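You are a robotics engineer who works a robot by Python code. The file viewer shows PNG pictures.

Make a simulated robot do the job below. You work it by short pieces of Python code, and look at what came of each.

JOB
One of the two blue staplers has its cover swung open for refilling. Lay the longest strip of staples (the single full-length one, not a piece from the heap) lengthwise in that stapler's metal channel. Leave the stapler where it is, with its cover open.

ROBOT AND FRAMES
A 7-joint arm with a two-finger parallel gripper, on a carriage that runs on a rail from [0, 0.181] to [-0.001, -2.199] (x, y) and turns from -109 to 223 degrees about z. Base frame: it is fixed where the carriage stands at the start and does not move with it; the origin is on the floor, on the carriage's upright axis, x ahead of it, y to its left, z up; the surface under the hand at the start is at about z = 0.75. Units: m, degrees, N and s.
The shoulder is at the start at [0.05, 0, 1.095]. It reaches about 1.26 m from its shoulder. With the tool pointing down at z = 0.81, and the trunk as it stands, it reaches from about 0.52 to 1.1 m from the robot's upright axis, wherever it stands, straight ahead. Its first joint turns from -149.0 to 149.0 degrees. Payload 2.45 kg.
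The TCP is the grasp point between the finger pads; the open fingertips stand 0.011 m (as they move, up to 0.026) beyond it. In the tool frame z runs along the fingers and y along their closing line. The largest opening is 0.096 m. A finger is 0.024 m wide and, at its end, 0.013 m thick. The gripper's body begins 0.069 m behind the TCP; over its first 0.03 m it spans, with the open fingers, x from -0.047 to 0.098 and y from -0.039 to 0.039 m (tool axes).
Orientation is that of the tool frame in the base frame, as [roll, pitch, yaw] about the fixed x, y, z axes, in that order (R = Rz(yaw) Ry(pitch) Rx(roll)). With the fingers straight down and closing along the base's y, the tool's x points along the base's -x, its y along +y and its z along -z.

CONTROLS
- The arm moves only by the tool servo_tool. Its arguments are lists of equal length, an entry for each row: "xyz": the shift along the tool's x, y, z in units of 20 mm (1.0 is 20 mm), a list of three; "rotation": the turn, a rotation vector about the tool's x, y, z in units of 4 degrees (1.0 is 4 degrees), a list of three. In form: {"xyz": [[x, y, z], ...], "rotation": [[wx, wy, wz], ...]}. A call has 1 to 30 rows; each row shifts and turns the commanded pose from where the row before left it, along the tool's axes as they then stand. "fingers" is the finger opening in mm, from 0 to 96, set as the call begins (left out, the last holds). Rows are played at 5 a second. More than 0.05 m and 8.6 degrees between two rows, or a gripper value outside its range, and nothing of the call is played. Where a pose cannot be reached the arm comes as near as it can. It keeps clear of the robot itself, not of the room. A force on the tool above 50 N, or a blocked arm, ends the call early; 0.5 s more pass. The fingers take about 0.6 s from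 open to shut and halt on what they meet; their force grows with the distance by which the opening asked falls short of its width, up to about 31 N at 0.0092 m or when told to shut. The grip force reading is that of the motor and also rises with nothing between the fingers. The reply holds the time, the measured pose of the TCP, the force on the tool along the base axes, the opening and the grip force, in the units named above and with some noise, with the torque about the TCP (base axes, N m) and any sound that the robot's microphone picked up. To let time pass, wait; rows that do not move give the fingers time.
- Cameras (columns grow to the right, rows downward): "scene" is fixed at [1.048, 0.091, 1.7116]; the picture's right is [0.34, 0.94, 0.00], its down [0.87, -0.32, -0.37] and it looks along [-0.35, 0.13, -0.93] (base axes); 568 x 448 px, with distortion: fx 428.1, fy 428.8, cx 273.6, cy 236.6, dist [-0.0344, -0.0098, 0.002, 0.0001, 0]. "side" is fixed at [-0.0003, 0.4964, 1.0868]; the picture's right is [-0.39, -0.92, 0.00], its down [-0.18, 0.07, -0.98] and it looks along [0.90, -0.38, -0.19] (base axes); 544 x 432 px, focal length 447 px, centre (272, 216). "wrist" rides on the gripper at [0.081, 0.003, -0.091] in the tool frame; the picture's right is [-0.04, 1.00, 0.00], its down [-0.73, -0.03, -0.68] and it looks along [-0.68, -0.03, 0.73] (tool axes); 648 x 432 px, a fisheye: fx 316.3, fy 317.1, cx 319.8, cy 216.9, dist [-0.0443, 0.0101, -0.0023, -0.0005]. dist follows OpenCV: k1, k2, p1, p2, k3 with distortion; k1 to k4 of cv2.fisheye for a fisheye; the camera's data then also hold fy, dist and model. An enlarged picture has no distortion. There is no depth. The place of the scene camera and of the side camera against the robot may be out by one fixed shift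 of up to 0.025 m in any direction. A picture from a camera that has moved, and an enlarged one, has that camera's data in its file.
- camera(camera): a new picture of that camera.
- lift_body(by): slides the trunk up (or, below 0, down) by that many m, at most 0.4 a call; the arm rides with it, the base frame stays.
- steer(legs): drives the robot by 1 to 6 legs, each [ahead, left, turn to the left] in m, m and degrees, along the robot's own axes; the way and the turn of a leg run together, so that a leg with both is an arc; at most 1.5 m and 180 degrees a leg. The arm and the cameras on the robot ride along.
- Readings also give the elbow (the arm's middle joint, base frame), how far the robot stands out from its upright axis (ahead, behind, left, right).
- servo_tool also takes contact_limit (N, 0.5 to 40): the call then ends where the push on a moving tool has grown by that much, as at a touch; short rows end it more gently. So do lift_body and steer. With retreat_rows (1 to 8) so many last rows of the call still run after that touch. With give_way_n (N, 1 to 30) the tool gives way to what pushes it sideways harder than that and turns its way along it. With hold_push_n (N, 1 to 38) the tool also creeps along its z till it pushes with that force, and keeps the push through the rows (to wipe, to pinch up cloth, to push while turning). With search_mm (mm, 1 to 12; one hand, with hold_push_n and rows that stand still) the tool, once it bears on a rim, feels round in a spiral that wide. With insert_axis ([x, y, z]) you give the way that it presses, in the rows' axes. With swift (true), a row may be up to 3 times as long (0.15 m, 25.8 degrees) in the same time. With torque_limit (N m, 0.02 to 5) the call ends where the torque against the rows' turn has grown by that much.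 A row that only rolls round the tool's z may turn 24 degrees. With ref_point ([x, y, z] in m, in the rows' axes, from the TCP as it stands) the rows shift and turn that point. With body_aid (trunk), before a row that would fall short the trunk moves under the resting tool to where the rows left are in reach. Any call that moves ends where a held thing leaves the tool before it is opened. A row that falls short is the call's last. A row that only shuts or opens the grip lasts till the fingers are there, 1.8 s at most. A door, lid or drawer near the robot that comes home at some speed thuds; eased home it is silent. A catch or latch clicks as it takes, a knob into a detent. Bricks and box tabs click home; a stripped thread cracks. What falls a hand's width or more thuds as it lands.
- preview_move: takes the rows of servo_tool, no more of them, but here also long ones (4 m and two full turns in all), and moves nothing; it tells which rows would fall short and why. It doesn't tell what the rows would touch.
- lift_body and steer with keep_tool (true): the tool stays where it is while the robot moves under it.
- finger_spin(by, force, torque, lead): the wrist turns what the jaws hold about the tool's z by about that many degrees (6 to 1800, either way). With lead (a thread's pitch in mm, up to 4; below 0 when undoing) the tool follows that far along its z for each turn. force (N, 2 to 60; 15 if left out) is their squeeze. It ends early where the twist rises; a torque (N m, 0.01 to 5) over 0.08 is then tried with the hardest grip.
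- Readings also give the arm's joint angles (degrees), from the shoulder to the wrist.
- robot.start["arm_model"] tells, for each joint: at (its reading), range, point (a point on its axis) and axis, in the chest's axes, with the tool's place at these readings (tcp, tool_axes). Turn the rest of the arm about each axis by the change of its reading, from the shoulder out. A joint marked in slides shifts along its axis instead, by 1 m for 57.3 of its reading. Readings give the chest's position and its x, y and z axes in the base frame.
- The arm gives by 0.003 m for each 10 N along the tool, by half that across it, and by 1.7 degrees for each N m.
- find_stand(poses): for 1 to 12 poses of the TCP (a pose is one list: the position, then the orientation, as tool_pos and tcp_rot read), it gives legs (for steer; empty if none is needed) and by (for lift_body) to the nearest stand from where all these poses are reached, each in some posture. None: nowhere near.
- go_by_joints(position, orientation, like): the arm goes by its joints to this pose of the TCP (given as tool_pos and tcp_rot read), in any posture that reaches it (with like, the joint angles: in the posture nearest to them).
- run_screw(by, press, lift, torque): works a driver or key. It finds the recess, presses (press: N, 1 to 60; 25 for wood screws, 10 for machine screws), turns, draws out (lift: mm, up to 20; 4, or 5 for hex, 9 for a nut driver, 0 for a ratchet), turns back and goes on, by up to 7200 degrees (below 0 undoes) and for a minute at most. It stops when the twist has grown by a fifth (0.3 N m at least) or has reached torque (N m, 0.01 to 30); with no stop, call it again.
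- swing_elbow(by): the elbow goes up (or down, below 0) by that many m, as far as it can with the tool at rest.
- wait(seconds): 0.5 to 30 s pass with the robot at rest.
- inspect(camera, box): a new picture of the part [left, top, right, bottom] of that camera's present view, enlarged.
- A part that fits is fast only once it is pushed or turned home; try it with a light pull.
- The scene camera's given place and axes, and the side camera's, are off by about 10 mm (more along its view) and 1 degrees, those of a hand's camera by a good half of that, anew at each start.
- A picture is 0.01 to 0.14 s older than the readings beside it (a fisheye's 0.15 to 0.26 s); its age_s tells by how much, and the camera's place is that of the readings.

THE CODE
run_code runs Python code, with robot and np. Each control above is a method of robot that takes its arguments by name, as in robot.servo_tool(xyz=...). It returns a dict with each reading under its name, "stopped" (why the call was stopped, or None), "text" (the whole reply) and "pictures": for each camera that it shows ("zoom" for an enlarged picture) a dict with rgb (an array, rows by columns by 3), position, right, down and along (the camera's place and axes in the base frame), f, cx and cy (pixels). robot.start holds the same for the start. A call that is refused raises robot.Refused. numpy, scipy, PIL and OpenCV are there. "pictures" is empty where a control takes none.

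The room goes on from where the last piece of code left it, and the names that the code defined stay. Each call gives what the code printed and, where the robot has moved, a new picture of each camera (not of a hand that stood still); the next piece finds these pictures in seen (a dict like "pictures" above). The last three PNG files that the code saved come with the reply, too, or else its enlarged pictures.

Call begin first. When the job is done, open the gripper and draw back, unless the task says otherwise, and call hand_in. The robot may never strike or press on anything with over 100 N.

Request:
begin()

```text
The code runs in /workdir/runs/start0.
time: 0.0
tool_pos: [0.5973, -0.2135, 0.9941]
tcp_rot: [179.9, -0.1, -180.0]
force: [0.1, 0.2, -0.2]
moment: [-0.01, 0.02, 0.03]
grip_width: 0.096
finger_force: 0.0
joint angles: [21.3, 101.1, 4.0, 4.0, 0.0, -101.1, -21.3]
elbow: [0.5034, -0.1793, 1.1903]
trunk travel left (down, up): [-0.6, 0.11]
robot x, y, heading: [0.0041, -0.0002, 0.1]
stands out: [0.645, 0.267, 0.392, 2.409]
chest position: [-0.0005, -0.0001, 1.0956]
chest axes: [[1.0, 0.0, 0.0], [0.0, 1.0, 0.0], [0.0, 0.0, 1.0]]
at 0 s; pictures: scene, wrist, side
```

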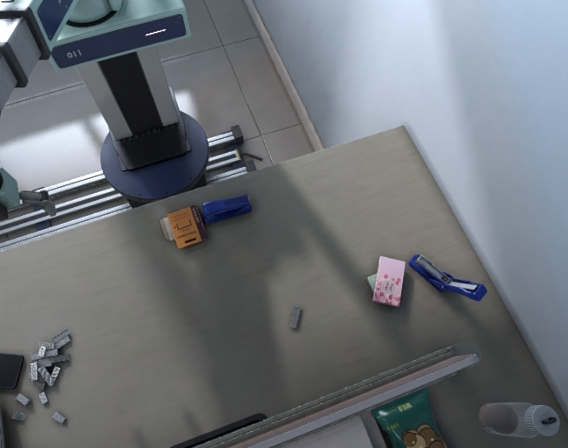

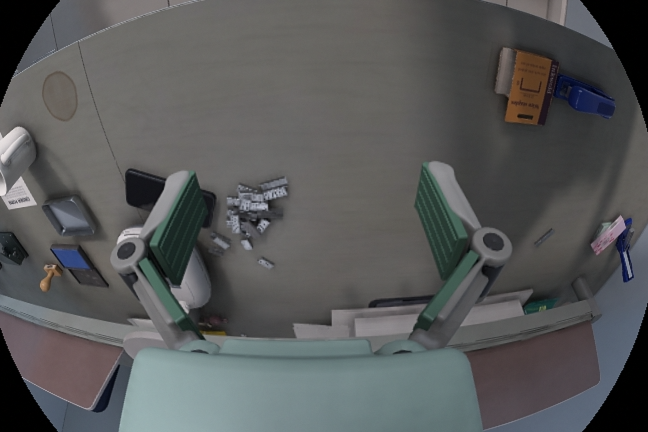

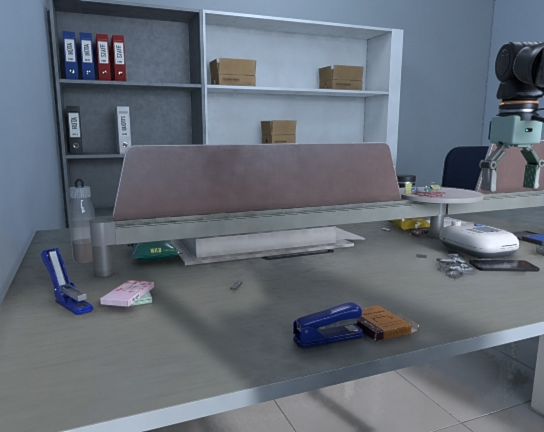

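```python
import numpy as np, cv2
from PIL import Image
print(robot.start.keys())
print(robot.start['text'])
print(robot.start['arm_model'])
for k,v in robot.start['pictures'].items():
    print(k,{a:b for a,b in v.items() if a!='rgb'})
r=robot.inspect(camera='scene',box=[400,235,500,315]); print(r['text'])
z1=r['pictures']['zoom']
print({a:b for a,b in z1.items() if a!='rgb'}, z1['rgb'].shape)
r=robot.inspect(camera='scene',box=[256,286,336,350]); z2=r['pictures']['zoom']
r=robot.inspect(camera='side',box=[20,235,130,325]); z3=r['pictures']['zoom']
```

```text
dict_keys(['stopped', 'text', 'time', 'tool_pos', 'tcp_rot', 'force', 'moment', 'grip_width', 'finger_force', 'joint angles', 'elbow', 'trunk travel left (down, up)', 'robot x, y, heading', 'stands out', 'chest position', 'chest axes', 'pictures', 'arm_model'])
time: 0.0
tool_pos: [0.5973, -0.2135, 0.9941]
tcp_rot: [179.9, -0.1, -180.0]
force: [0.1, 0.2, -0.2]
moment: [-0.01, 0.02, 0.03]
grip_width: 0.096
finger_force: 0.0
joint angles: [21.3, 101.1, 4.0, 4.0, 0.0, -101.1, -21.3]
elbow: [0.5034, -0.1793, 1.1903]
trunk travel left (down, up): [-0.6, 0.11]
robot x, y, heading: [0.0041, -0.0002, 0.1]
stands out: [0.645, 0.267, 0.392, 2.409]
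chest position: [-0.0005, -0.0001, 1.0956]
chest axes: [[1.0, 0.0, 0.0], [0.0, 1.0, 0.0], [0.0, 0.0, 1.0]]
{'at': [21.35, 101.14, 3.96, 3.96, 0.0, -101.14, -21.34], 'range': [[-147.0, 147.0], [38.0, 138.0], [0.0, 17.0], [0.0, 17.0], [-164.0, 164.0], [-115.0, 115.0], [-172.0, 172.0]], 'point': [[0.05, 0.0, -0.13], [0.05, 0.0, 0.0], [0.4239, -0.1461, 0.0791], [0.5054, -0.178, 0.0963], [0.5054, -0.178, 0.0963], [0.5968, -0.2137, 0.1156], [0.5968, -0.2137, 0.0506]], 'axis': [[0.0, 0.0, -1.0], [-0.364, -0.9314, 0.0], [0.9138, -0.3572, 0.1932], [0.9138, -0.3572, 0.1932], [0.9138, -0.3572, 0.1932], [-0.364, -0.9314, 0.0001], [-0.0001, 0.0, -1.0]], 'slides': [False, False, True, True, False, False, False], 'tcp': [0.5968, -0.2137, -0.101], 'tool_axes': [[-1.0, 0.0001, 0.0001], [0.0001, 1.0, 0.0], [-0.0001, 0.0, -1.0]]}
scene {'position': array([1.048 , 0.091 , 1.7116]), 'right': array([0.3416, 0.9398, 0.    ]), 'down': array([ 0.8718, -0.3169, -0.3737]), 'along': array([-0.3512,  0.1277, -0.9276]), 'f': 428.1, 'cx': 273.6, 'cy': 236.6, 'fy': 428.8, 'dist': array([-0.0344, -0.0098,  0.002 ,  0.0001,  0.    ]), 'model': 'radial', 'age_s': 0.111}
wrist {'position': array([ 0.5167, -0.2111,  1.0847]), 'right': array([0.0401, 0.9992, 0.0025]), 'down': array([ 0.734 , -0.0313,  0.6784]), 'along': array([ 0.678 , -0.0254, -0.7347]), 'f': 316.3, 'cx': 319.8, 'cy': 216.9, 'fy': 317.1, 'dist': array([-0.0443,  0.0101, -0.0023, -0.0005]), 'model': 'fisheye', 'age_s': 0.159}
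side {'position': array([-3.0000e-04,  4.9640e-01,  1.0868e+00]), 'right': array([-0.3882, -0.9216,  0.    ]), 'down': array([-0.1776,  0.0748, -0.9812]), 'along': array([ 0.9043, -0.3809, -0.1928]), 'f': 446.9, 'cx': 272.0, 'cy': 216.0, 'age_s': 0.063}
5.53 times; it has an f, cx and cy of its own
{'position': array([1.048 , 0.091 , 1.7116]), 'right': array([0.3416, 0.9398, 0.    ]), 'down': array([ 0.8718, -0.3169, -0.3737]), 'along': array([-0.3512,  0.1277, -0.9276]), 'f': 2368.4, 'cx': -700.1, 'cy': 10.2, 'age_s': 0.111} (447, 568, 3)
at 0 s; pictures: 002_zoom.png, 003_zoom.png, 004_zoom.png
```

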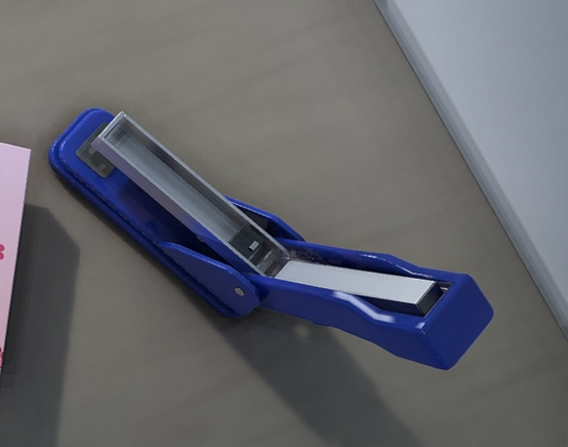

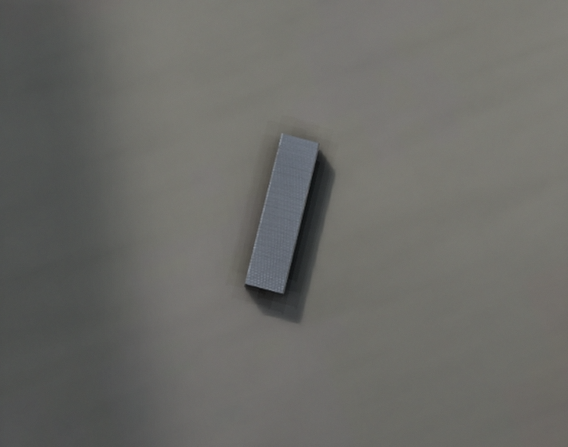

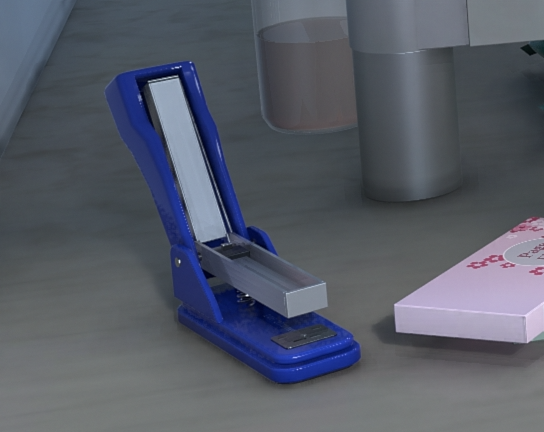

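```python
from scipy.spatial.transform import Rotation as Rot
def ray(p,u,v):
    f=p['f'];fy=p.get('fy',f)
    x=(u-p['cx'])/f;y=(v-p['cy'])/fy
    m=p.get('model')
    if m=='fisheye':
        K=np.eye(3)
        o=cv2.fisheye.undistortPoints(np.array([[[x,y]]],float),K,np.array(p['dist'],float))
        x,y=o[0,0]
    elif m=='radial':
        o=cv2.undistortPoints(np.array([[[x,y]]],float),np.eye(3),np.array(p['dist'],float))
        x,y=o[0,0]
    d=x*np.array(p['right'])+y*np.array(p['down'])+np.array(p['along'])
    return np.array(p['position']),d/np.linalg.norm(d)
def onz(p,u,v,z):
    o,d=ray(p,u,v); return o+d*(z-o[2])/d[2]
def tri(*obs):
    A=np.zeros((3,3));b=np.zeros(3);rs=[]
    for p,u,v in obs:
        o,d=ray(p,u,v);M=np.eye(3)-np.outer(d,d);A+=M;b+=M@o;rs.append((o,M))
    X=np.linalg.solve(A,b)
    return X,[round(float(np.linalg.norm(M@(X-o)))*1000,2) for o,M in rs]
def proj(p,X):
    d=np.array(X)-np.array(p['position'])
    c=np.array([d@p['right'],d@p['down'],d@p['along']])
    m=p.get('model')
    x,y=c[0]/c[2],c[1]/c[2]
    if m=='fisheye':
        r=np.hypot(c[0],c[1]);th=np.arctan2(r,c[2]);k=p['dist']
        td=th*(1+k[0]*th**2+k[1]*th**4+k[2]*th**6+k[3]*th**8)
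        x,y=c[0]/r*td,c[1]/r*td
    elif m=='radial':
        k1,k2,p1,p2,k3=p['dist'];r2=x*x+y*y;s=1+k1*r2+k2*r2*r2+k3*r2**3
        x,y=x*s+2*p1*x*y+p2*(r2+2*x*x),y*s+p1*(r2+2*y*y)+2*p2*x*y
    return np.array([p['cx']+p['f']*x,p['cy']+p.get('fy',p['f'])*y])
np.set_printoptions(precision=4,suppress=True)
for u,v in [(281,133),(319,143),(283,293),(245,285)]:
    print(onz(z2,u,v,0.756))
print('channel')
print(tri((z1,122,112),(z3,286,292)))
print(tri((z1,99,138),(z3,326,283)))
print(tri((z1,239,292),(z3,178,262)))
print(tri((z1,290,259),(z3,199,242)))
print(tri((z1,436,282),(z3,148,83)))
r=robot.inspect(camera='side',box=[200,255,280,315]); z4=r['pictures']['zoom']
r=robot.inspect(camera='scene',box=[0,320,140,440]); z5=r['pictures']['zoom']
r=robot.inspect(camera='scene',box=[140,170,280,270]); z6=r['pictures']['zoom']
```

```text
[0.86   0.2124 0.756 ]
[0.8672 0.2228 0.756 ]
[0.9083 0.1945 0.756 ]
[0.9018 0.184  0.756 ]
channel
(array([0.8562, 0.5235, 0.7841]), [0.22, 0.22])
(array([0.863 , 0.5095, 0.7833]), [0.41, 0.41])
(array([0.9396, 0.5541, 0.7679]), [12.62, 12.62])
(array([0.9357, 0.5578, 0.7828]), [1.2, 1.2])
(array([0.9699, 0.5738, 0.8437]), [1.78, 1.78])
at 0 s; pictures: 005_zoom.png, 006_zoom.png, 007_zoom.png
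```

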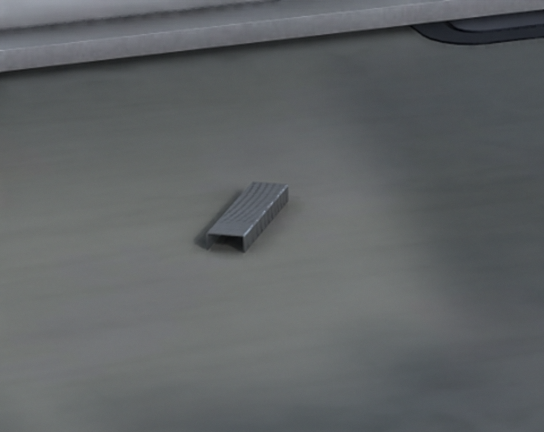

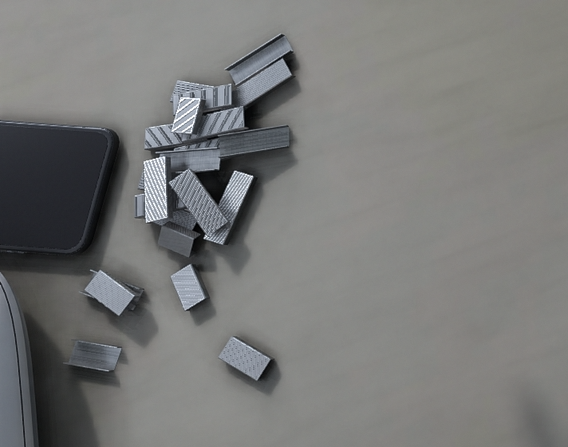

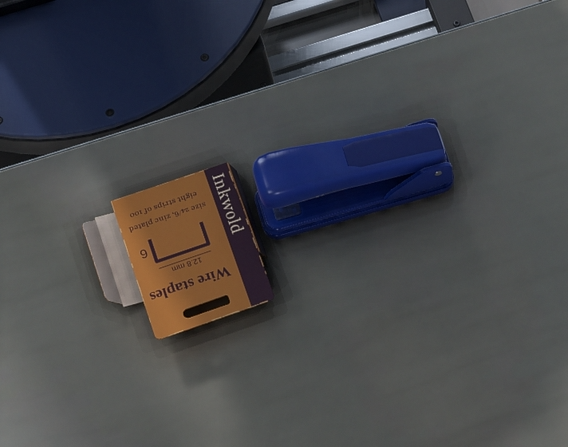

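```python
S=robot.start['pictures']
print('strip',tri((z2,281,133),(z4,208,235)),tri((z2,319,143),(z4,208,235)),tri((z2,281,133),(z4,244,236)),tri((z2,283,293),(z4,253,182)),tri((z2,245,285),(z4,288,184)))
print('panel top',tri((S['scene'],478,356),(S['side'],126,147)))
print('rail',tri((S['scene'],470,342),(S['side'],93,225)))
print('post base',onz(S['side'],103,277,0.75))
r=robot.inspect(camera='scene',box=[380,300,568,448]); z7=r['pictures']['zoom']
def Rof(r): return Rot.from_euler('xyz',r['tcp_rot'],degrees=True).as_matrix()
def Rdown(yaw,pitch=0): 
    # yaw: heading of tool -x in base; pitch: turn about tool y
    return Rot.from_euler('z',yaw,degrees=True).as_matrix()@np.diag([-1.,1,-1])@Rot.from_euler('y',pitch,degrees=True).as_matrix()
def rows(p0,R0,p1,R1,step=0.02,astep=4.0,nmin=1):
    d=np.array(p1)-np.array(p0)
    rv=Rot.from_matrix(R0.T@R1).as_rotvec()
    n=int(max(nmin,np.ceil(np.linalg.norm(d)/step),np.ceil(np.degrees(np.linalg.norm(rv))/astep)))
    xyz=[];rot=[];R=R0.copy()
    for i in range(n):
        xyz.append((R.T@d/n/0.02).tolist());rot.append((np.degrees(rv)/n/4).tolist())
        R=R@Rot.from_rotvec(rv/n).as_matrix()
    return xyz,rot
st=robot.start
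xyz,rot=rows(st['tool_pos'],Rof(st),[0.86,0.22,0.93],Rdown(-34.5),step=0.025)
print(len(xyz))
print(robot.preview_move(xyz=xyz,rotation=rot)['text'])
for P,y in [([0.884,0.2035,0.775],-34.5),([0.885,0.53,0.81],25)]:
    e=Rot.from_matrix(Rdown(y)).as_euler('xyz',degrees=True)
    print(robot.find_stand(poses=[P+e.tolist()])['text'])
```

```text
strip (array([0.862 , 0.2201, 0.754 ]), [7.82, 7.82]) (array([0.8672, 0.2249, 0.753 ]), [1.74, 1.74]) (array([0.8602, 0.2148, 0.7536]), [2.22, 2.22]) (array([0.9084, 0.1963, 0.7533]), [1.66, 1.66]) (array([0.902 , 0.1861, 0.7533]), [1.93, 1.93])
panel top (array([1.0853, 0.4053, 1.0457]), [2.85, 2.85])
rail (array([1.0665, 0.4875, 0.8728]), [1.62, 1.62])
post base [1.0582 0.4735 0.75  ]
21
every row is in reach
legs: [[0.0, 0.0746, 0.0]]
by: 0.0
legs: [[0.0001, 0.1788, 0.0]]
by: 0.0
at 0 s; pictures: scene, wrist, side, 008_zoom.png
```

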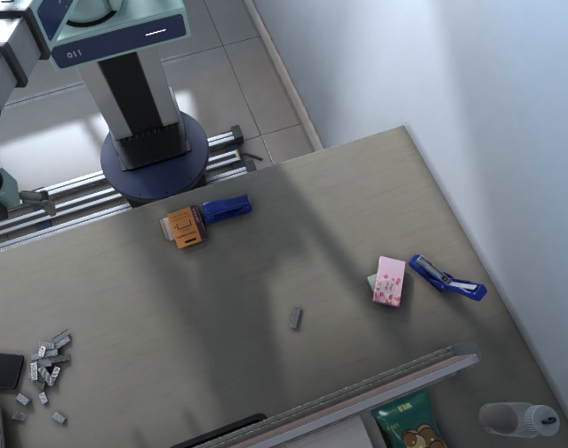

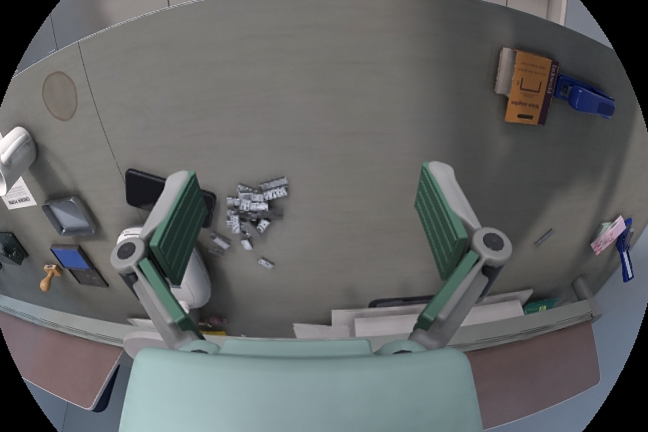

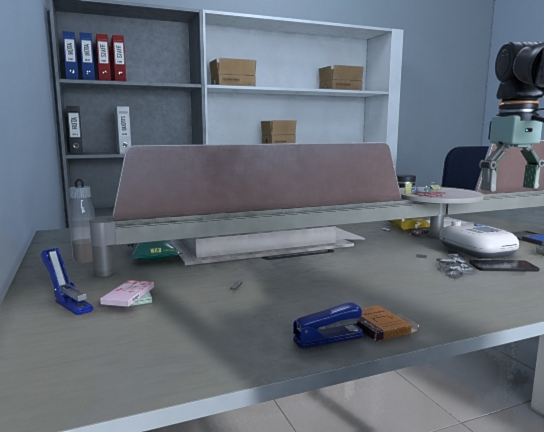

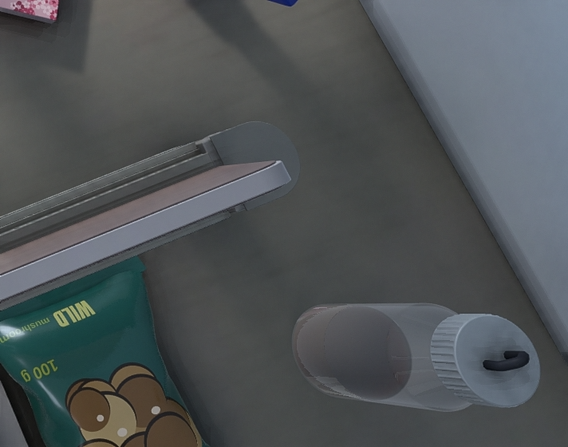

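```python
r=robot.steer(legs=[[0,0.16,0]]); print(r['text'])
cur=r
def move(p,R=None,step=0.02,astep=4.0,nmin=1,hold=0,show=False,**kw):
    global cur
    R0=Rof(cur)
    if R is None: R=R0
    xyz,rot=rows(cur['tool_pos'],R0,p,R,step,astep,nmin)
    xyz+= [[0,0,0]]*hold; rot+=[[0,0,0]]*hold
    cur=robot.servo_tool(xyz=xyz,rotation=rot,**kw)
    if show: print(cur['text'])
    else: print('pos',cur['tool_pos'],'rot',cur['tcp_rot'],'F',cur['force'],'w',cur['grip_width'],cur['finger_force'],'stop',cur['stopped'])
    return cur
move([0.80,0.25,0.95],Rdown(-20),step=0.02,show=True)
```

```text
time: 1.6
tool_pos: [0.5965, -0.0483, 0.9952]
tcp_rot: [180.0, 0.0, -179.8]
force: [-0.5, 0.2, 0.6]
moment: [0.01, -0.01, 0.04]
grip_width: 0.096
finger_force: 0.0
joint angles: [21.4, 101.1, 4.0, 4.0, 0.0, -101.1, -21.3]
elbow: [0.5069, -0.016, 1.1915]
trunk travel left (down, up): [-0.6, 0.11]
robot x, y, heading: [-0.0002, 0.1645, 0.1]
stands out: [0.645, 0.267, 0.326, 2.571]
chest position: [0.0003, 0.1626, 1.0948]
chest axes: [[1.0, 0.0041, 0.0], [-0.0041, 1.0, -0.0002], [0.0, 0.0002, 1.0]]
time: 6.7
tool_pos: [0.8002, 0.249, 0.9492]
tcp_rot: [-179.9, 0.3, 160.4]
force: [-0.2, 0.4, -0.4]
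moment: [0.03, 0.01, 0.0]
grip_width: 0.096
finger_force: 0.1
joint angles: [-6.3, 95.4, 8.5, 8.5, -0.1, -95.2, 26.3]
elbow: [0.7035, 0.2403, 1.1555]
joints allow a turn about the tool's z of: [140.0, -190.0]
trunk travel left (down, up): [-0.6, 0.11]
robot x, y, heading: [0.0, 0.1652, 0.1]
stands out: [0.85, 0.267, 0.325, 2.572]
chest position: [0.0003, 0.163, 1.0948]
chest axes: [[1.0, 0.0041, 0.0], [-0.0041, 1.0, 0.0], [0.0, 0.0, 1.0]]
at 7 s; pictures: scene, wrist, side
```

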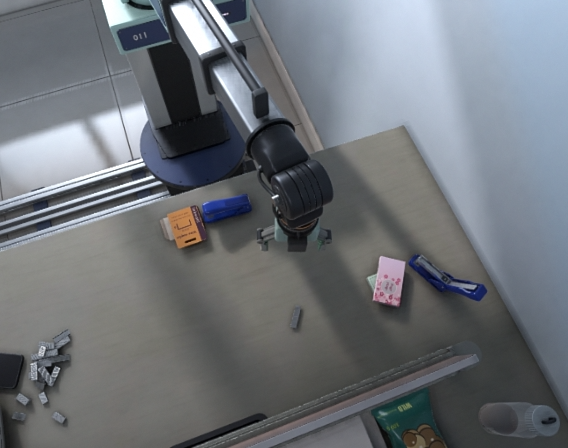

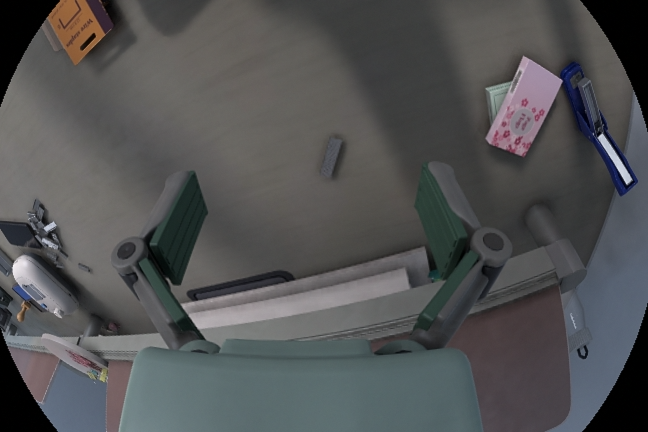

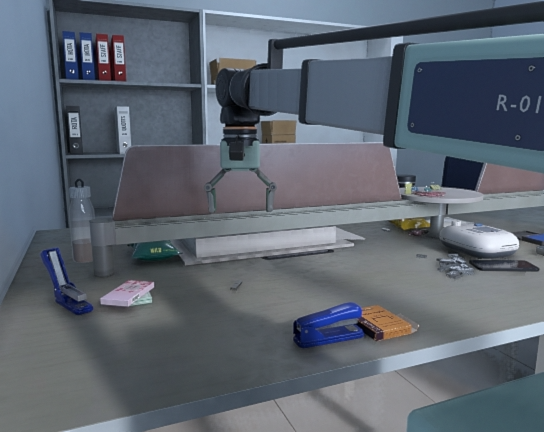

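```python
views={}
def zoom(cam,box,name=None):
    r=robot.inspect(camera=cam,box=[int(b) for b in box]); z=r['pictures']['zoom']
    z['tool']=(np.array(cur['tool_pos']),Rof(cur))
    if name: views[name]=z
    return z
def zoomat(cam,X,w,name=None):
    p=robot.camera(camera=cam)['pictures'][cam]
    u,v=proj(p,X);H,W=p['rgb'].shape[:2];h=w*H/W
    l=min(max(u-w/2,0),W-w);t=min(max(v-h/2,0),H-h)
    return zoom(cam,[round(l),round(t),round(l+w),round(t+h)],name)
a=zoomat('wrist',[0.884,0.2035,0.755],110,'s0')
move([0.86,0.515,0.90],Rdown(25),step=0.02,hold=2)
b=zoomat('wrist',[0.89,0.535,0.784],200,'c0')
print({k:v for k,v in b.items() if k!='rgb'})
```

```text
pos [0.8621, 0.5173, 0.9008] rot [179.9, 0.0, -155.1] F [0.2, -1.4, -0.3] w 0.096 0.1 stop None
{'position': array([0.7882, 0.4846, 0.9921]), 'right': array([-0.3844,  0.9231,  0.0032]), 'down': array([0.6803, 0.281 , 0.6769]), 'along': array([ 0.624 ,  0.2623, -0.736 ]), 'f': 902.5, 'cx': 291.4, 'cy': 573.7, 'age_s': 0.162, 'tool': (array([0.8621, 0.5173, 0.9008]), array([[-0.907 , -0.421 , -0.0007],
       [-0.421 ,  0.907 ,  0.0016],
       [ 0.    ,  0.0017, -1.    ]]))}
at 10 s; pictures: scene, wrist, side, 017_zoom.png, 020_zoom.png
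```

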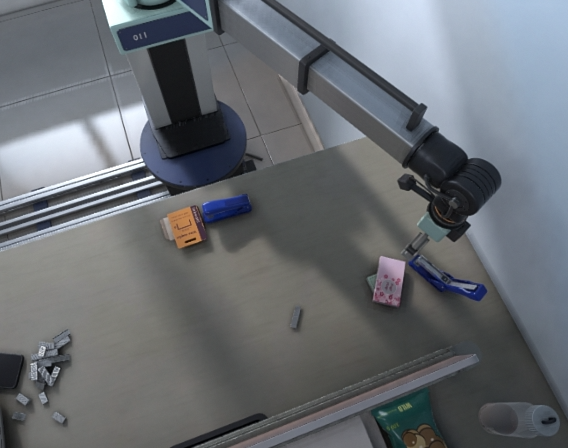

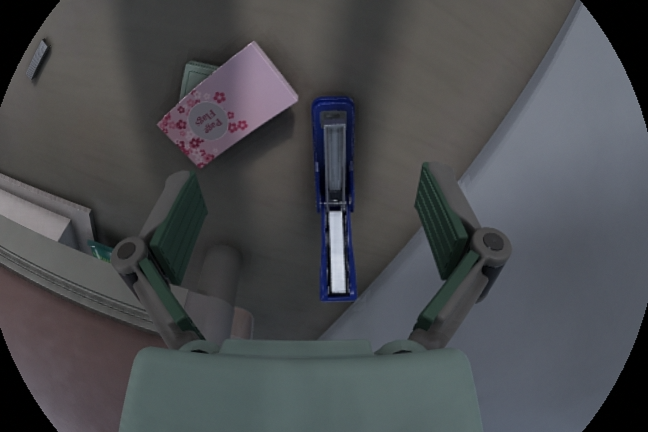

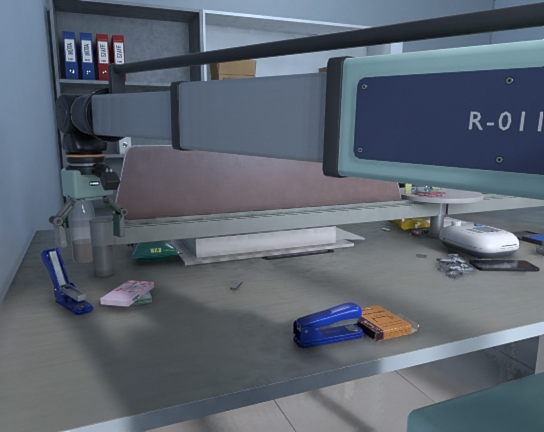

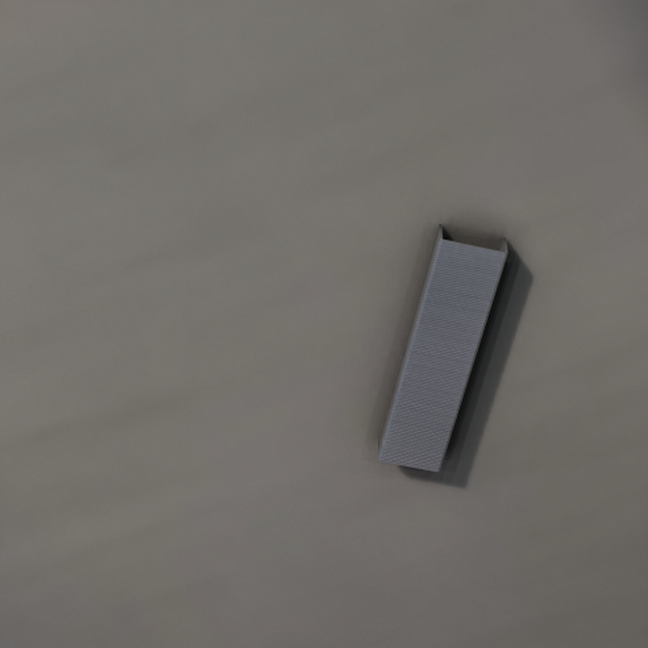

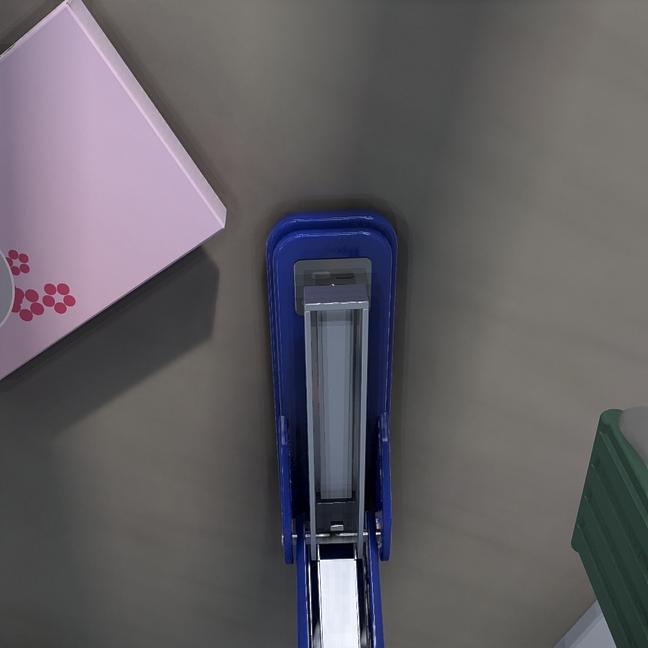

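```python
b=zoom('wrist',[282,112,390,220],'c1')
move([0.86,0.515,0.855],Rdown(25),step=0.015,hold=3)
b=zoomat('wrist',[0.89,0.535,0.784],170,'c2')
move([0.87,0.47,0.87],Rdown(50),step=0.015,hold=3)
b=zoomat('wrist',[0.89,0.535,0.784],170,'c3')
```

```text
pos [0.8566, 0.5133, 0.8556] rot [179.8, -0.1, -155.2] F [0.5, 0.1, -0.9] w 0.096 0.0 stop None
pos [0.8725, 0.4697, 0.8685] rot [179.9, 0.2, -129.8] F [0.1, 0.4, -1.0] w 0.096 0.0 stop None
at 14 s; pictures: scene, wrist, side, 022_zoom.png, 025_zoom.png, 028_zoom.png
```

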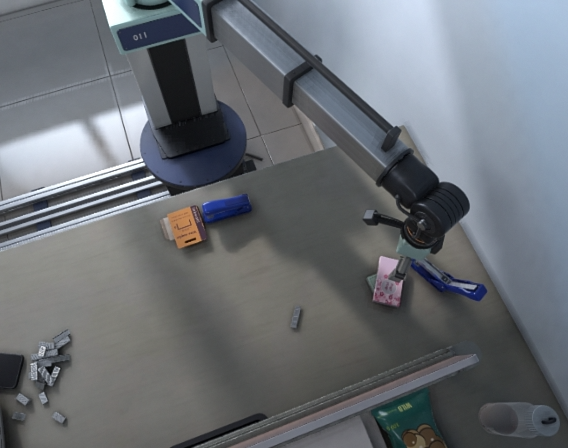

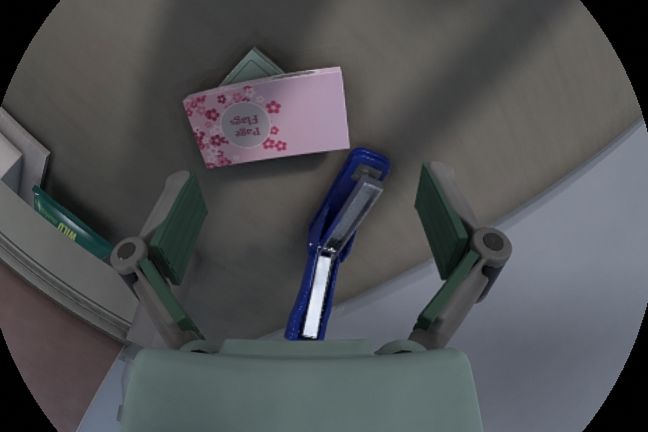

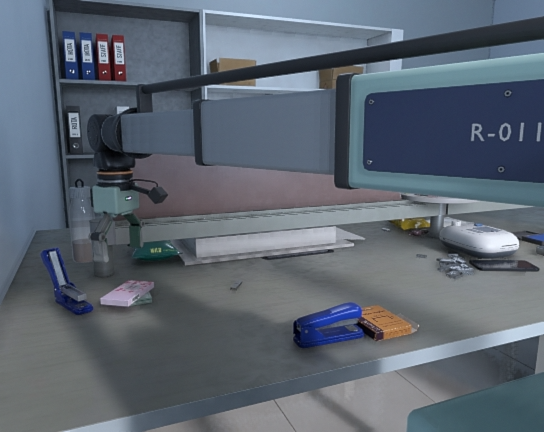

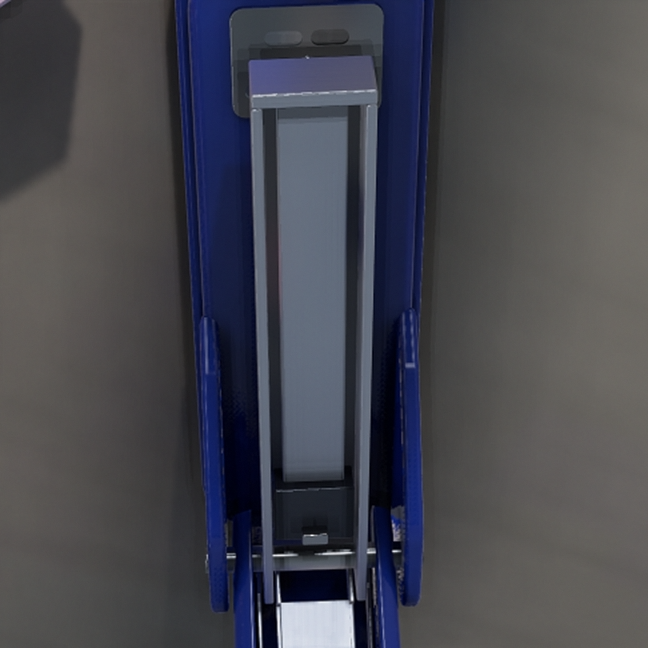

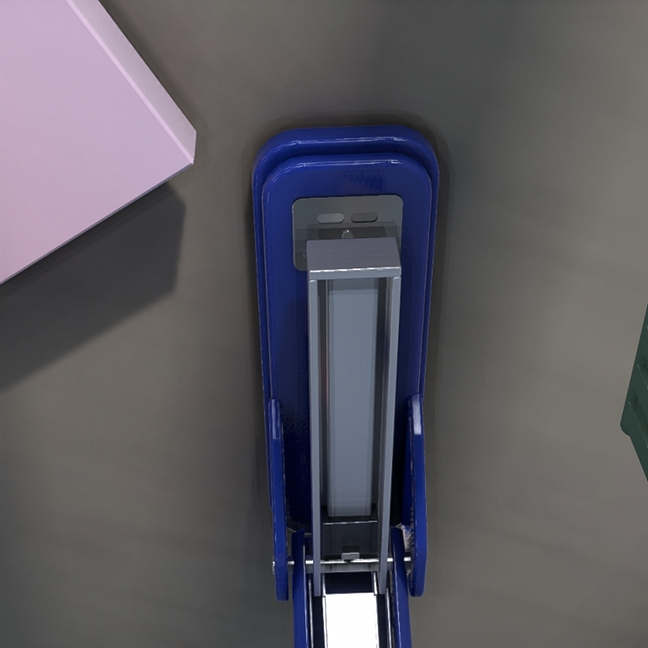

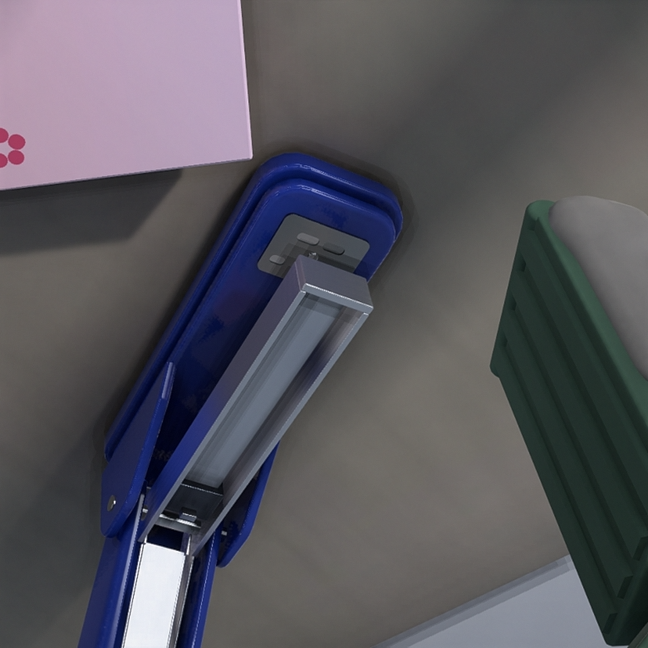

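```python
V=views
pts={'FL':[('c1',250,96),('c2',308,270),('c3',303,285)],
'FR':[('c1',377,91),('c2',401,267),('c3',373,307)],
'RL':[('c1',268,602),('c2',317,595),('c3',141,540)],
'RR':[('c1',361,599),('c2',382,593),('c3',192,553)],
'PL':[('c1',275,490),('c2',321,521),('c3',180,484)],
'PR':[('c1',353,487),('c2',378,520),('c3',223,495)],
'FbL':[('c1',249,59),('c2',306,240),('c3',299,254)],
'FbR':[('c1',373,55),('c2',396,237),('c3',367,278)],
}
P={}
for k,o in pts.items():
    P[k],e=tri(*[(V[n],u,v) for n,u,v in o]);print(k,P[k],e)
F=(P['FL']+P['FR'])/2;Rr=(P['RL']+P['RR'])/2
d=Rr-F;print(F,d,np.degrees(np.arctan2(d[1],d[0])),np.linalg.norm(P['FL']-P['FR']),np.linalg.norm((P['PL']+P['PR'])/2-F))
move([0.85,0.55,0.87],Rdown(0),step=0.015,hold=3)
b=zoomat('wrist',[0.89,0.535,0.784],170,'c4')
```

```text
FL [0.8847 0.5301 0.7757] [1.32, 1.43, 1.88]
FR [0.878  0.5451 0.775 ] [1.28, 1.33, 1.5]
RL [0.9627 0.5666 0.7767] [1.1, 1.19, 0.79]
RR [0.9581 0.5811 0.7747] [1.08, 1.15, 0.72]
PL [0.9431 0.5592 0.7743] [0.98, 1.26, 1.37]
PR [0.9392 0.5709 0.7726] [1.18, 1.27, 1.16]
FbL [0.8844 0.5299 0.7659] [1.31, 1.25, 1.66]
FbR [0.8776 0.5449 0.7654] [1.27, 1.23, 1.51]
[0.8813 0.5376 0.7754] [0.079  0.0363 0.0003] 24.66216605212957 0.01649094026233816 0.06585415194044003
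pos [0.8494, 0.5492, 0.8706] rot [-180.0, -0.3, 179.9] F [-0.6, -0.3, 0.3] w 0.096 0.1 stop None
at 17 s; pictures: scene, wrist, side, 032_zoom.png
```

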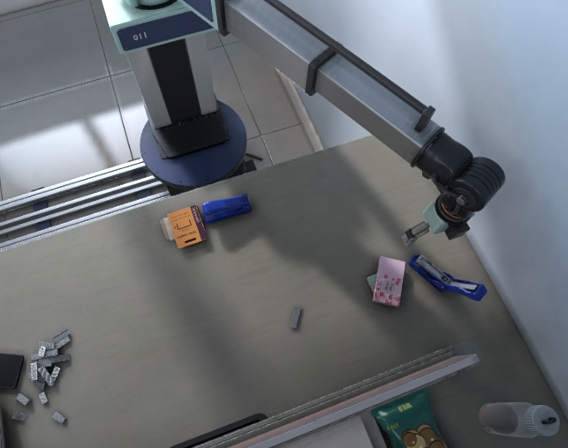

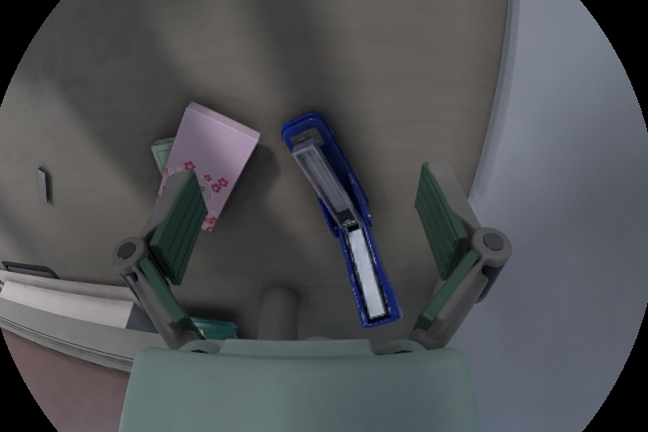

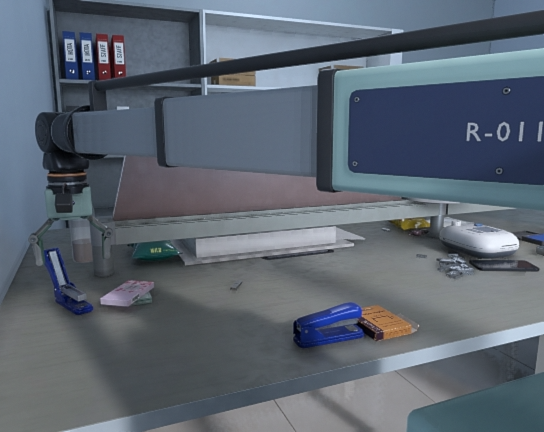

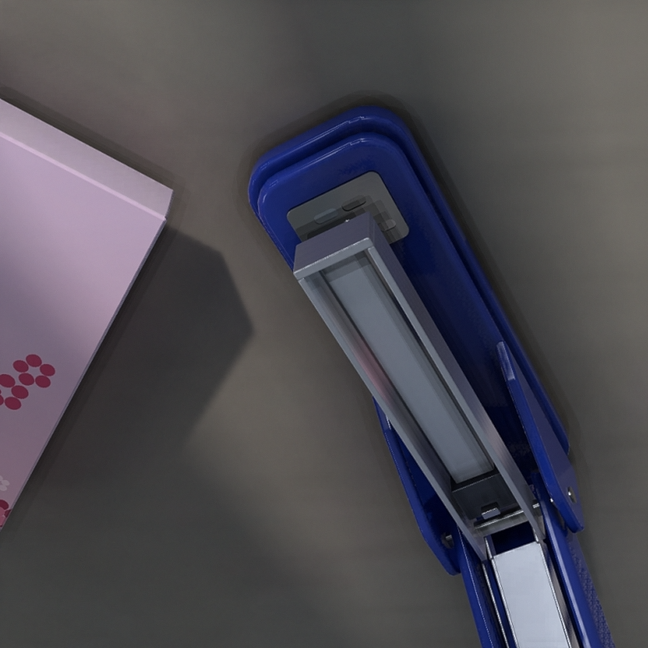

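```python
b=zoom('wrist',[282,130,372,230],'c4b')
for i in range(5):
    r=robot.wait(seconds=0.5);print(r['tool_pos'],r['tcp_rot'],r['force'],r['joint angles'])
cur=r
move([0.85,0.50,0.92],Rdown(0),step=0.015)
move([0.86,0.25,0.87],Rdown(-34.5),step=0.02,hold=3)
a=zoomat('wrist',[0.90,0.215,0.75],130,'s1')
```

```text
[0.8495, 0.5491, 0.8706] [-180.0, -0.3, 179.9] [1.3, 0.1, 0.0] [-25.5, 89.5, 12.3, 12.3, 0.2, -89.8, 25.9]
[0.8495, 0.5491, 0.8706] [-180.0, -0.3, 179.9] [-0.1, 0.4, -0.6] [-25.5, 89.5, 12.3, 12.3, 0.2, -89.8, 25.9]
[0.8495, 0.5491, 0.8706] [-180.0, -0.3, 179.9] [0.3, -0.2, 0.3] [-25.5, 89.5, 12.3, 12.3, 0.2, -89.8, 25.9]
[0.8495, 0.5491, 0.8706] [-180.0, -0.3, 179.9] [-0.1, 0.0, -0.3] [-25.5, 89.5, 12.3, 12.3, 0.2, -89.8, 25.9]
[0.8495, 0.5491, 0.8706] [-180.0, -0.3, 179.9] [0.0, 0.0, -1.1] [-25.5, 89.5, 12.3, 12.3, 0.2, -89.8, 25.9]
pos [0.8515, 0.5022, 0.9184] rot [-179.9, 0.0, 179.9] F [-0.2, -0.6, -0.5] w 0.096 0.0 stop None
pos [0.8578, 0.2487, 0.8722] rot [179.9, 0.2, 145.6] F [0.2, 0.4, 0.2] w 0.096 0.1 stop None
at 25 s; pictures: scene, wrist, side, 034_zoom.png, 043_zoom.png
```

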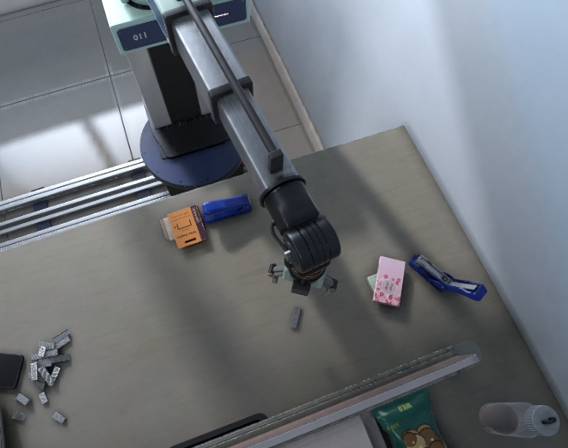

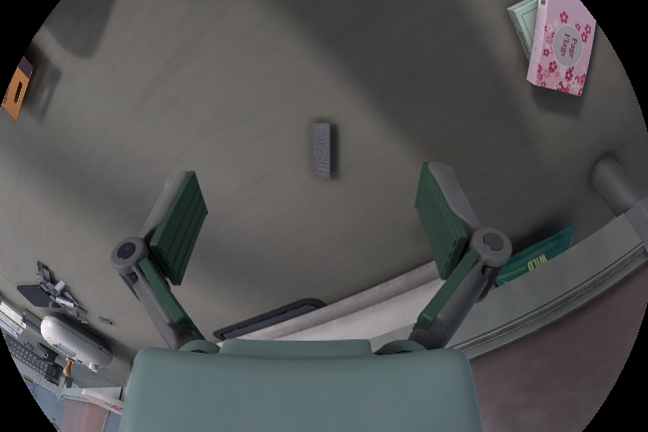

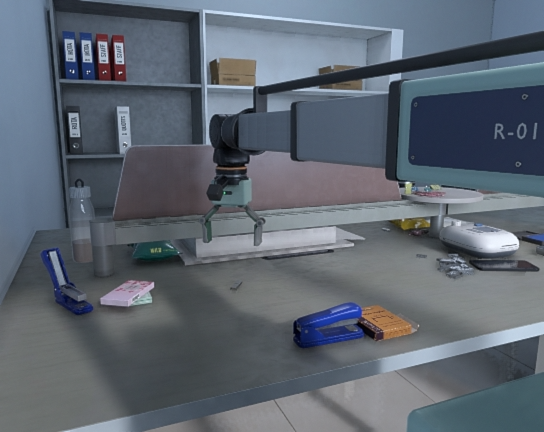

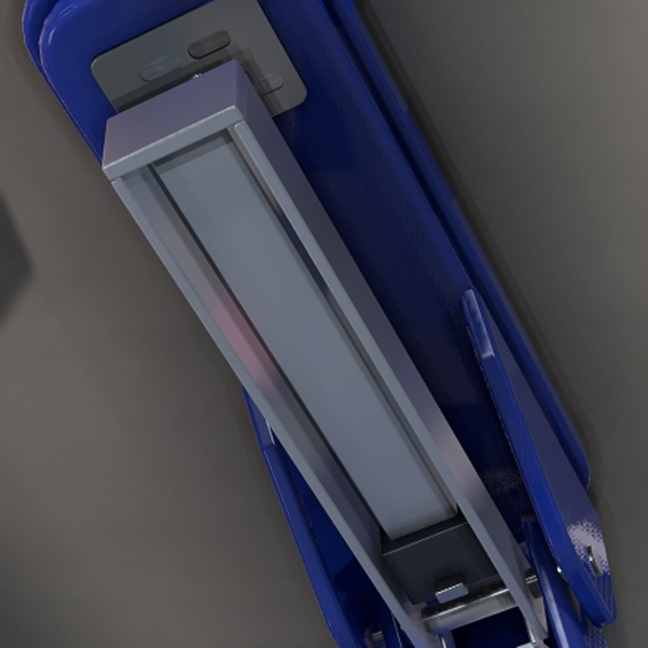

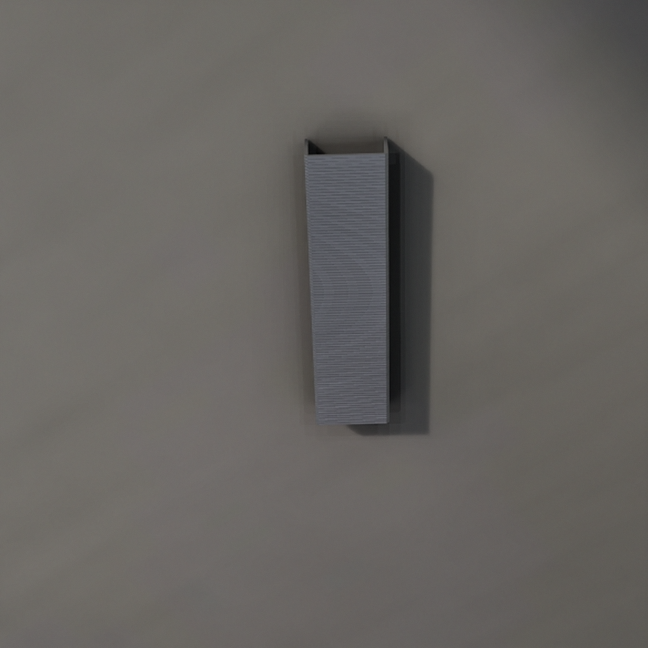

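```python
sp={'NL':[('s0',441,239),('s1',305,154)],'NR':[('s0',507,253),('s1',388,153)],'FL':[('s0',378,461),('s1',317,424)],'FR':[('s0',440,472),('s1',388,423)]}
for k,o in sp.items():
    print(k,tri(*[(V[n],u,v) for n,u,v in o]))
move([0.86,0.26,0.82],Rdown(-34.5),step=0.015,hold=3,fingers=13)
a=zoomat('wrist',[0.90,0.215,0.75],150,'s2')
a=zoom('wrist',[240,140,400,300],'f13')
a=zoomat('side',np.array(cur['tool_pos'])+[-0.02,-0.02,0],80,'f13s')
```

```text
NL (array([0.8735, 0.2309, 0.7525]), [1.78, 1.78])
NR (array([0.8809, 0.2409, 0.752 ]), [1.72, 1.72])
FL (array([0.9172, 0.2006, 0.7475]), [1.83, 1.83])
FR (array([0.9234, 0.2115, 0.749 ]), [1.72, 1.72])
pos [0.8623, 0.2604, 0.8187] rot [180.0, 0.1, 145.4] F [0.0, 0.2, 0.1] w 0.0133 0.1 stop None
at 26 s; pictures: scene, wrist, side, 047_zoom.png, 048_zoom.png, 050_zoom.png
```

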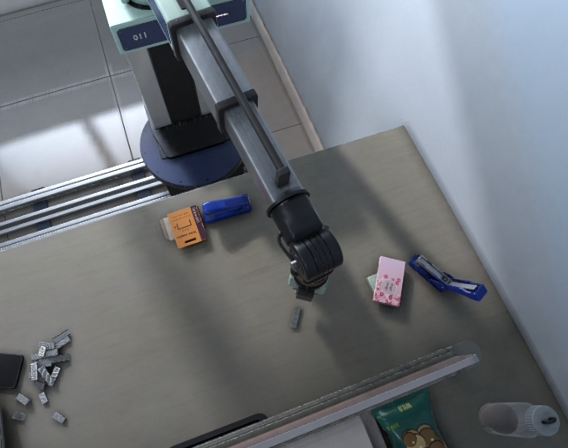

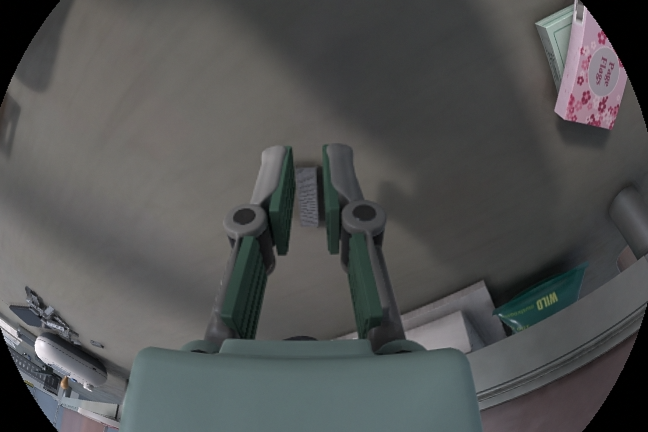

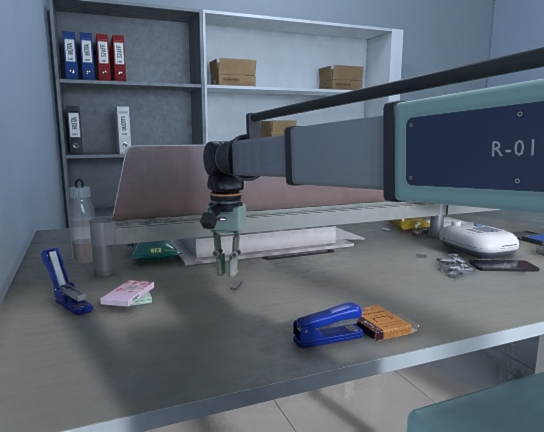

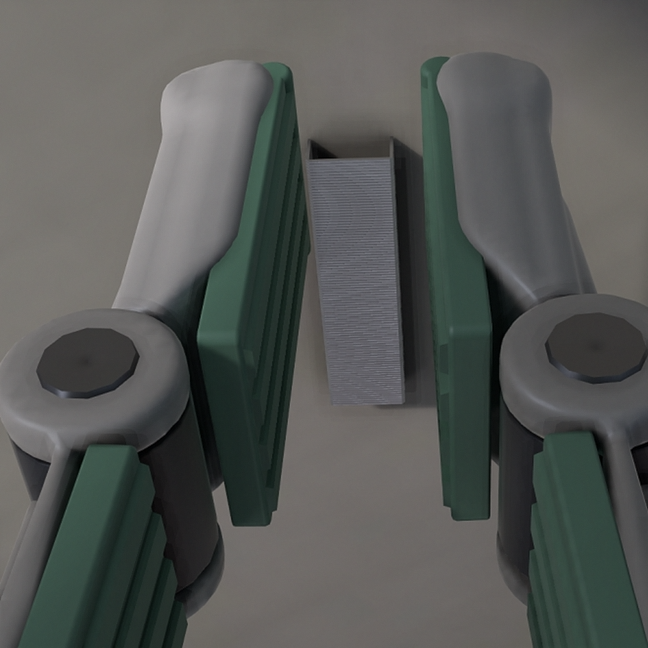

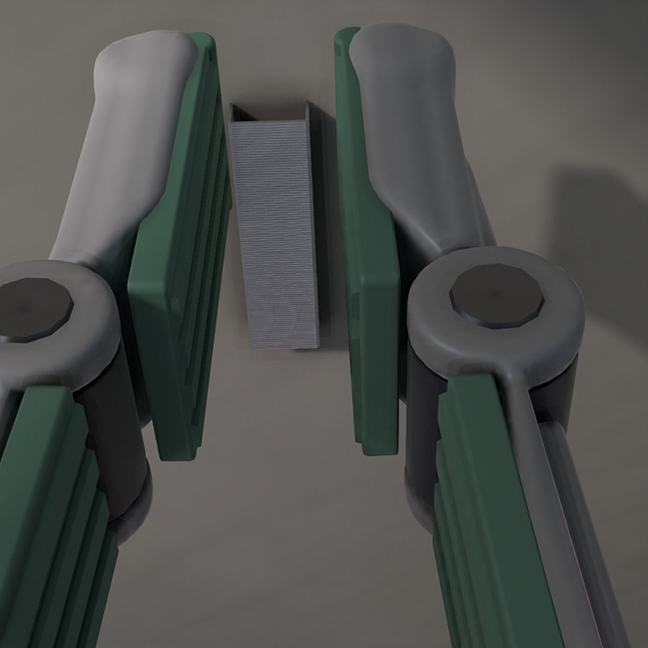

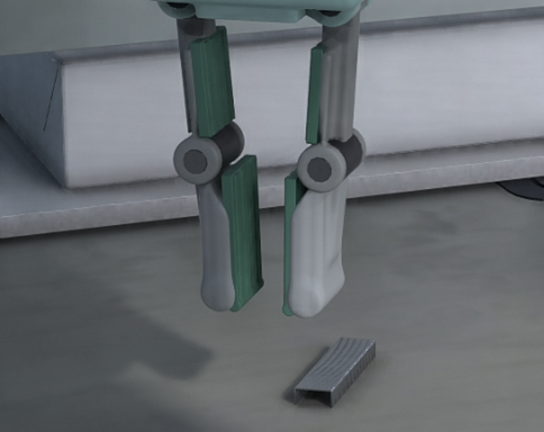

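```python
def rel(d,rv=(0,0,0),n=1,hold=2,show=False,**kw):
    # d mm in tool axes, rv deg
    global cur
    xyz=[[x/n/20 for x in d]]*n+[[0,0,0]]*hold
    rot=[[x/n/4 for x in rv]]*n+[[0,0,0]]*hold
    cur=robot.servo_tool(xyz=xyz,rotation=rot,**kw)
    if show: print(cur['text'])
    else: print('pos',cur['tool_pos'],'rot',cur['tcp_rot'],'F',cur['force'],'M',cur['moment'],'w',cur['grip_width'],cur['finger_force'],'stop',cur['stopped'])
    return cur
rel([12,0,30],n=4,hold=3)
a=zoomat('side',np.array(cur['tool_pos'])+[-0.02,-0.02,-0.01],80,'t0s')
rel([0,0,24],n=30,hold=0,contact_limit=2.5,show=True)
r=robot.wait(seconds=1);print(r['tool_pos'],r['force'],r['moment']);cur=r
a=zoomat('side',np.array(cur['tool_pos'])+[-0.02,-0.02,-0.01],80,'t1s')
a=zoom('wrist',[240,110,400,270],'t1')
```

```text
pos [0.852, 0.2684, 0.7878] rot [180.0, 0.1, 145.4] F [-0.1, 0.0, 0.3] M [-0.01, 0.0, 0.0] w 0.0133 0.1 stop None
time: 31.9
tool_pos: [0.8516, 0.2679, 0.7772]
tcp_rot: [180.0, 0.1, 145.4]
force: [0.9, -0.5, 0.5]
moment: [0.01, -0.01, 0.0]
grip_width: 0.0133
finger_force: 0.0
joint angles: [-7.2, 82.8, 10.2, 10.2, 0.0, -82.7, 42.0]
elbow: [0.7522, 0.2531, 1.0052]
joints allow a turn about the tool's z of: [130.0, -210.0]
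trunk travel left (down, up): [-0.6, 0.11]
robot x, y, heading: [0.0, 0.1652, 0.1]
stands out: [0.901, 0.267, 0.325, 2.572]
chest position: [0.0003, 0.163, 1.0947]
chest axes: [[1.0, 0.0041, 0.0], [-0.0041, 1.0, 0.0], [0.0, 0.0, 1.0]]
stopped in row 19: the force on the tool changed by as much as was asked; the commanded pose now lies on the row's line, as far along as the tool got
[0.8516, 0.2678, 0.7772] [0.5, 0.5, 0.5] [-0.02, -0.02, 0.0]
at 33 s; pictures: scene, wrist, side, 054_zoom.png, 058_zoom.png, 059_zoom.png
```

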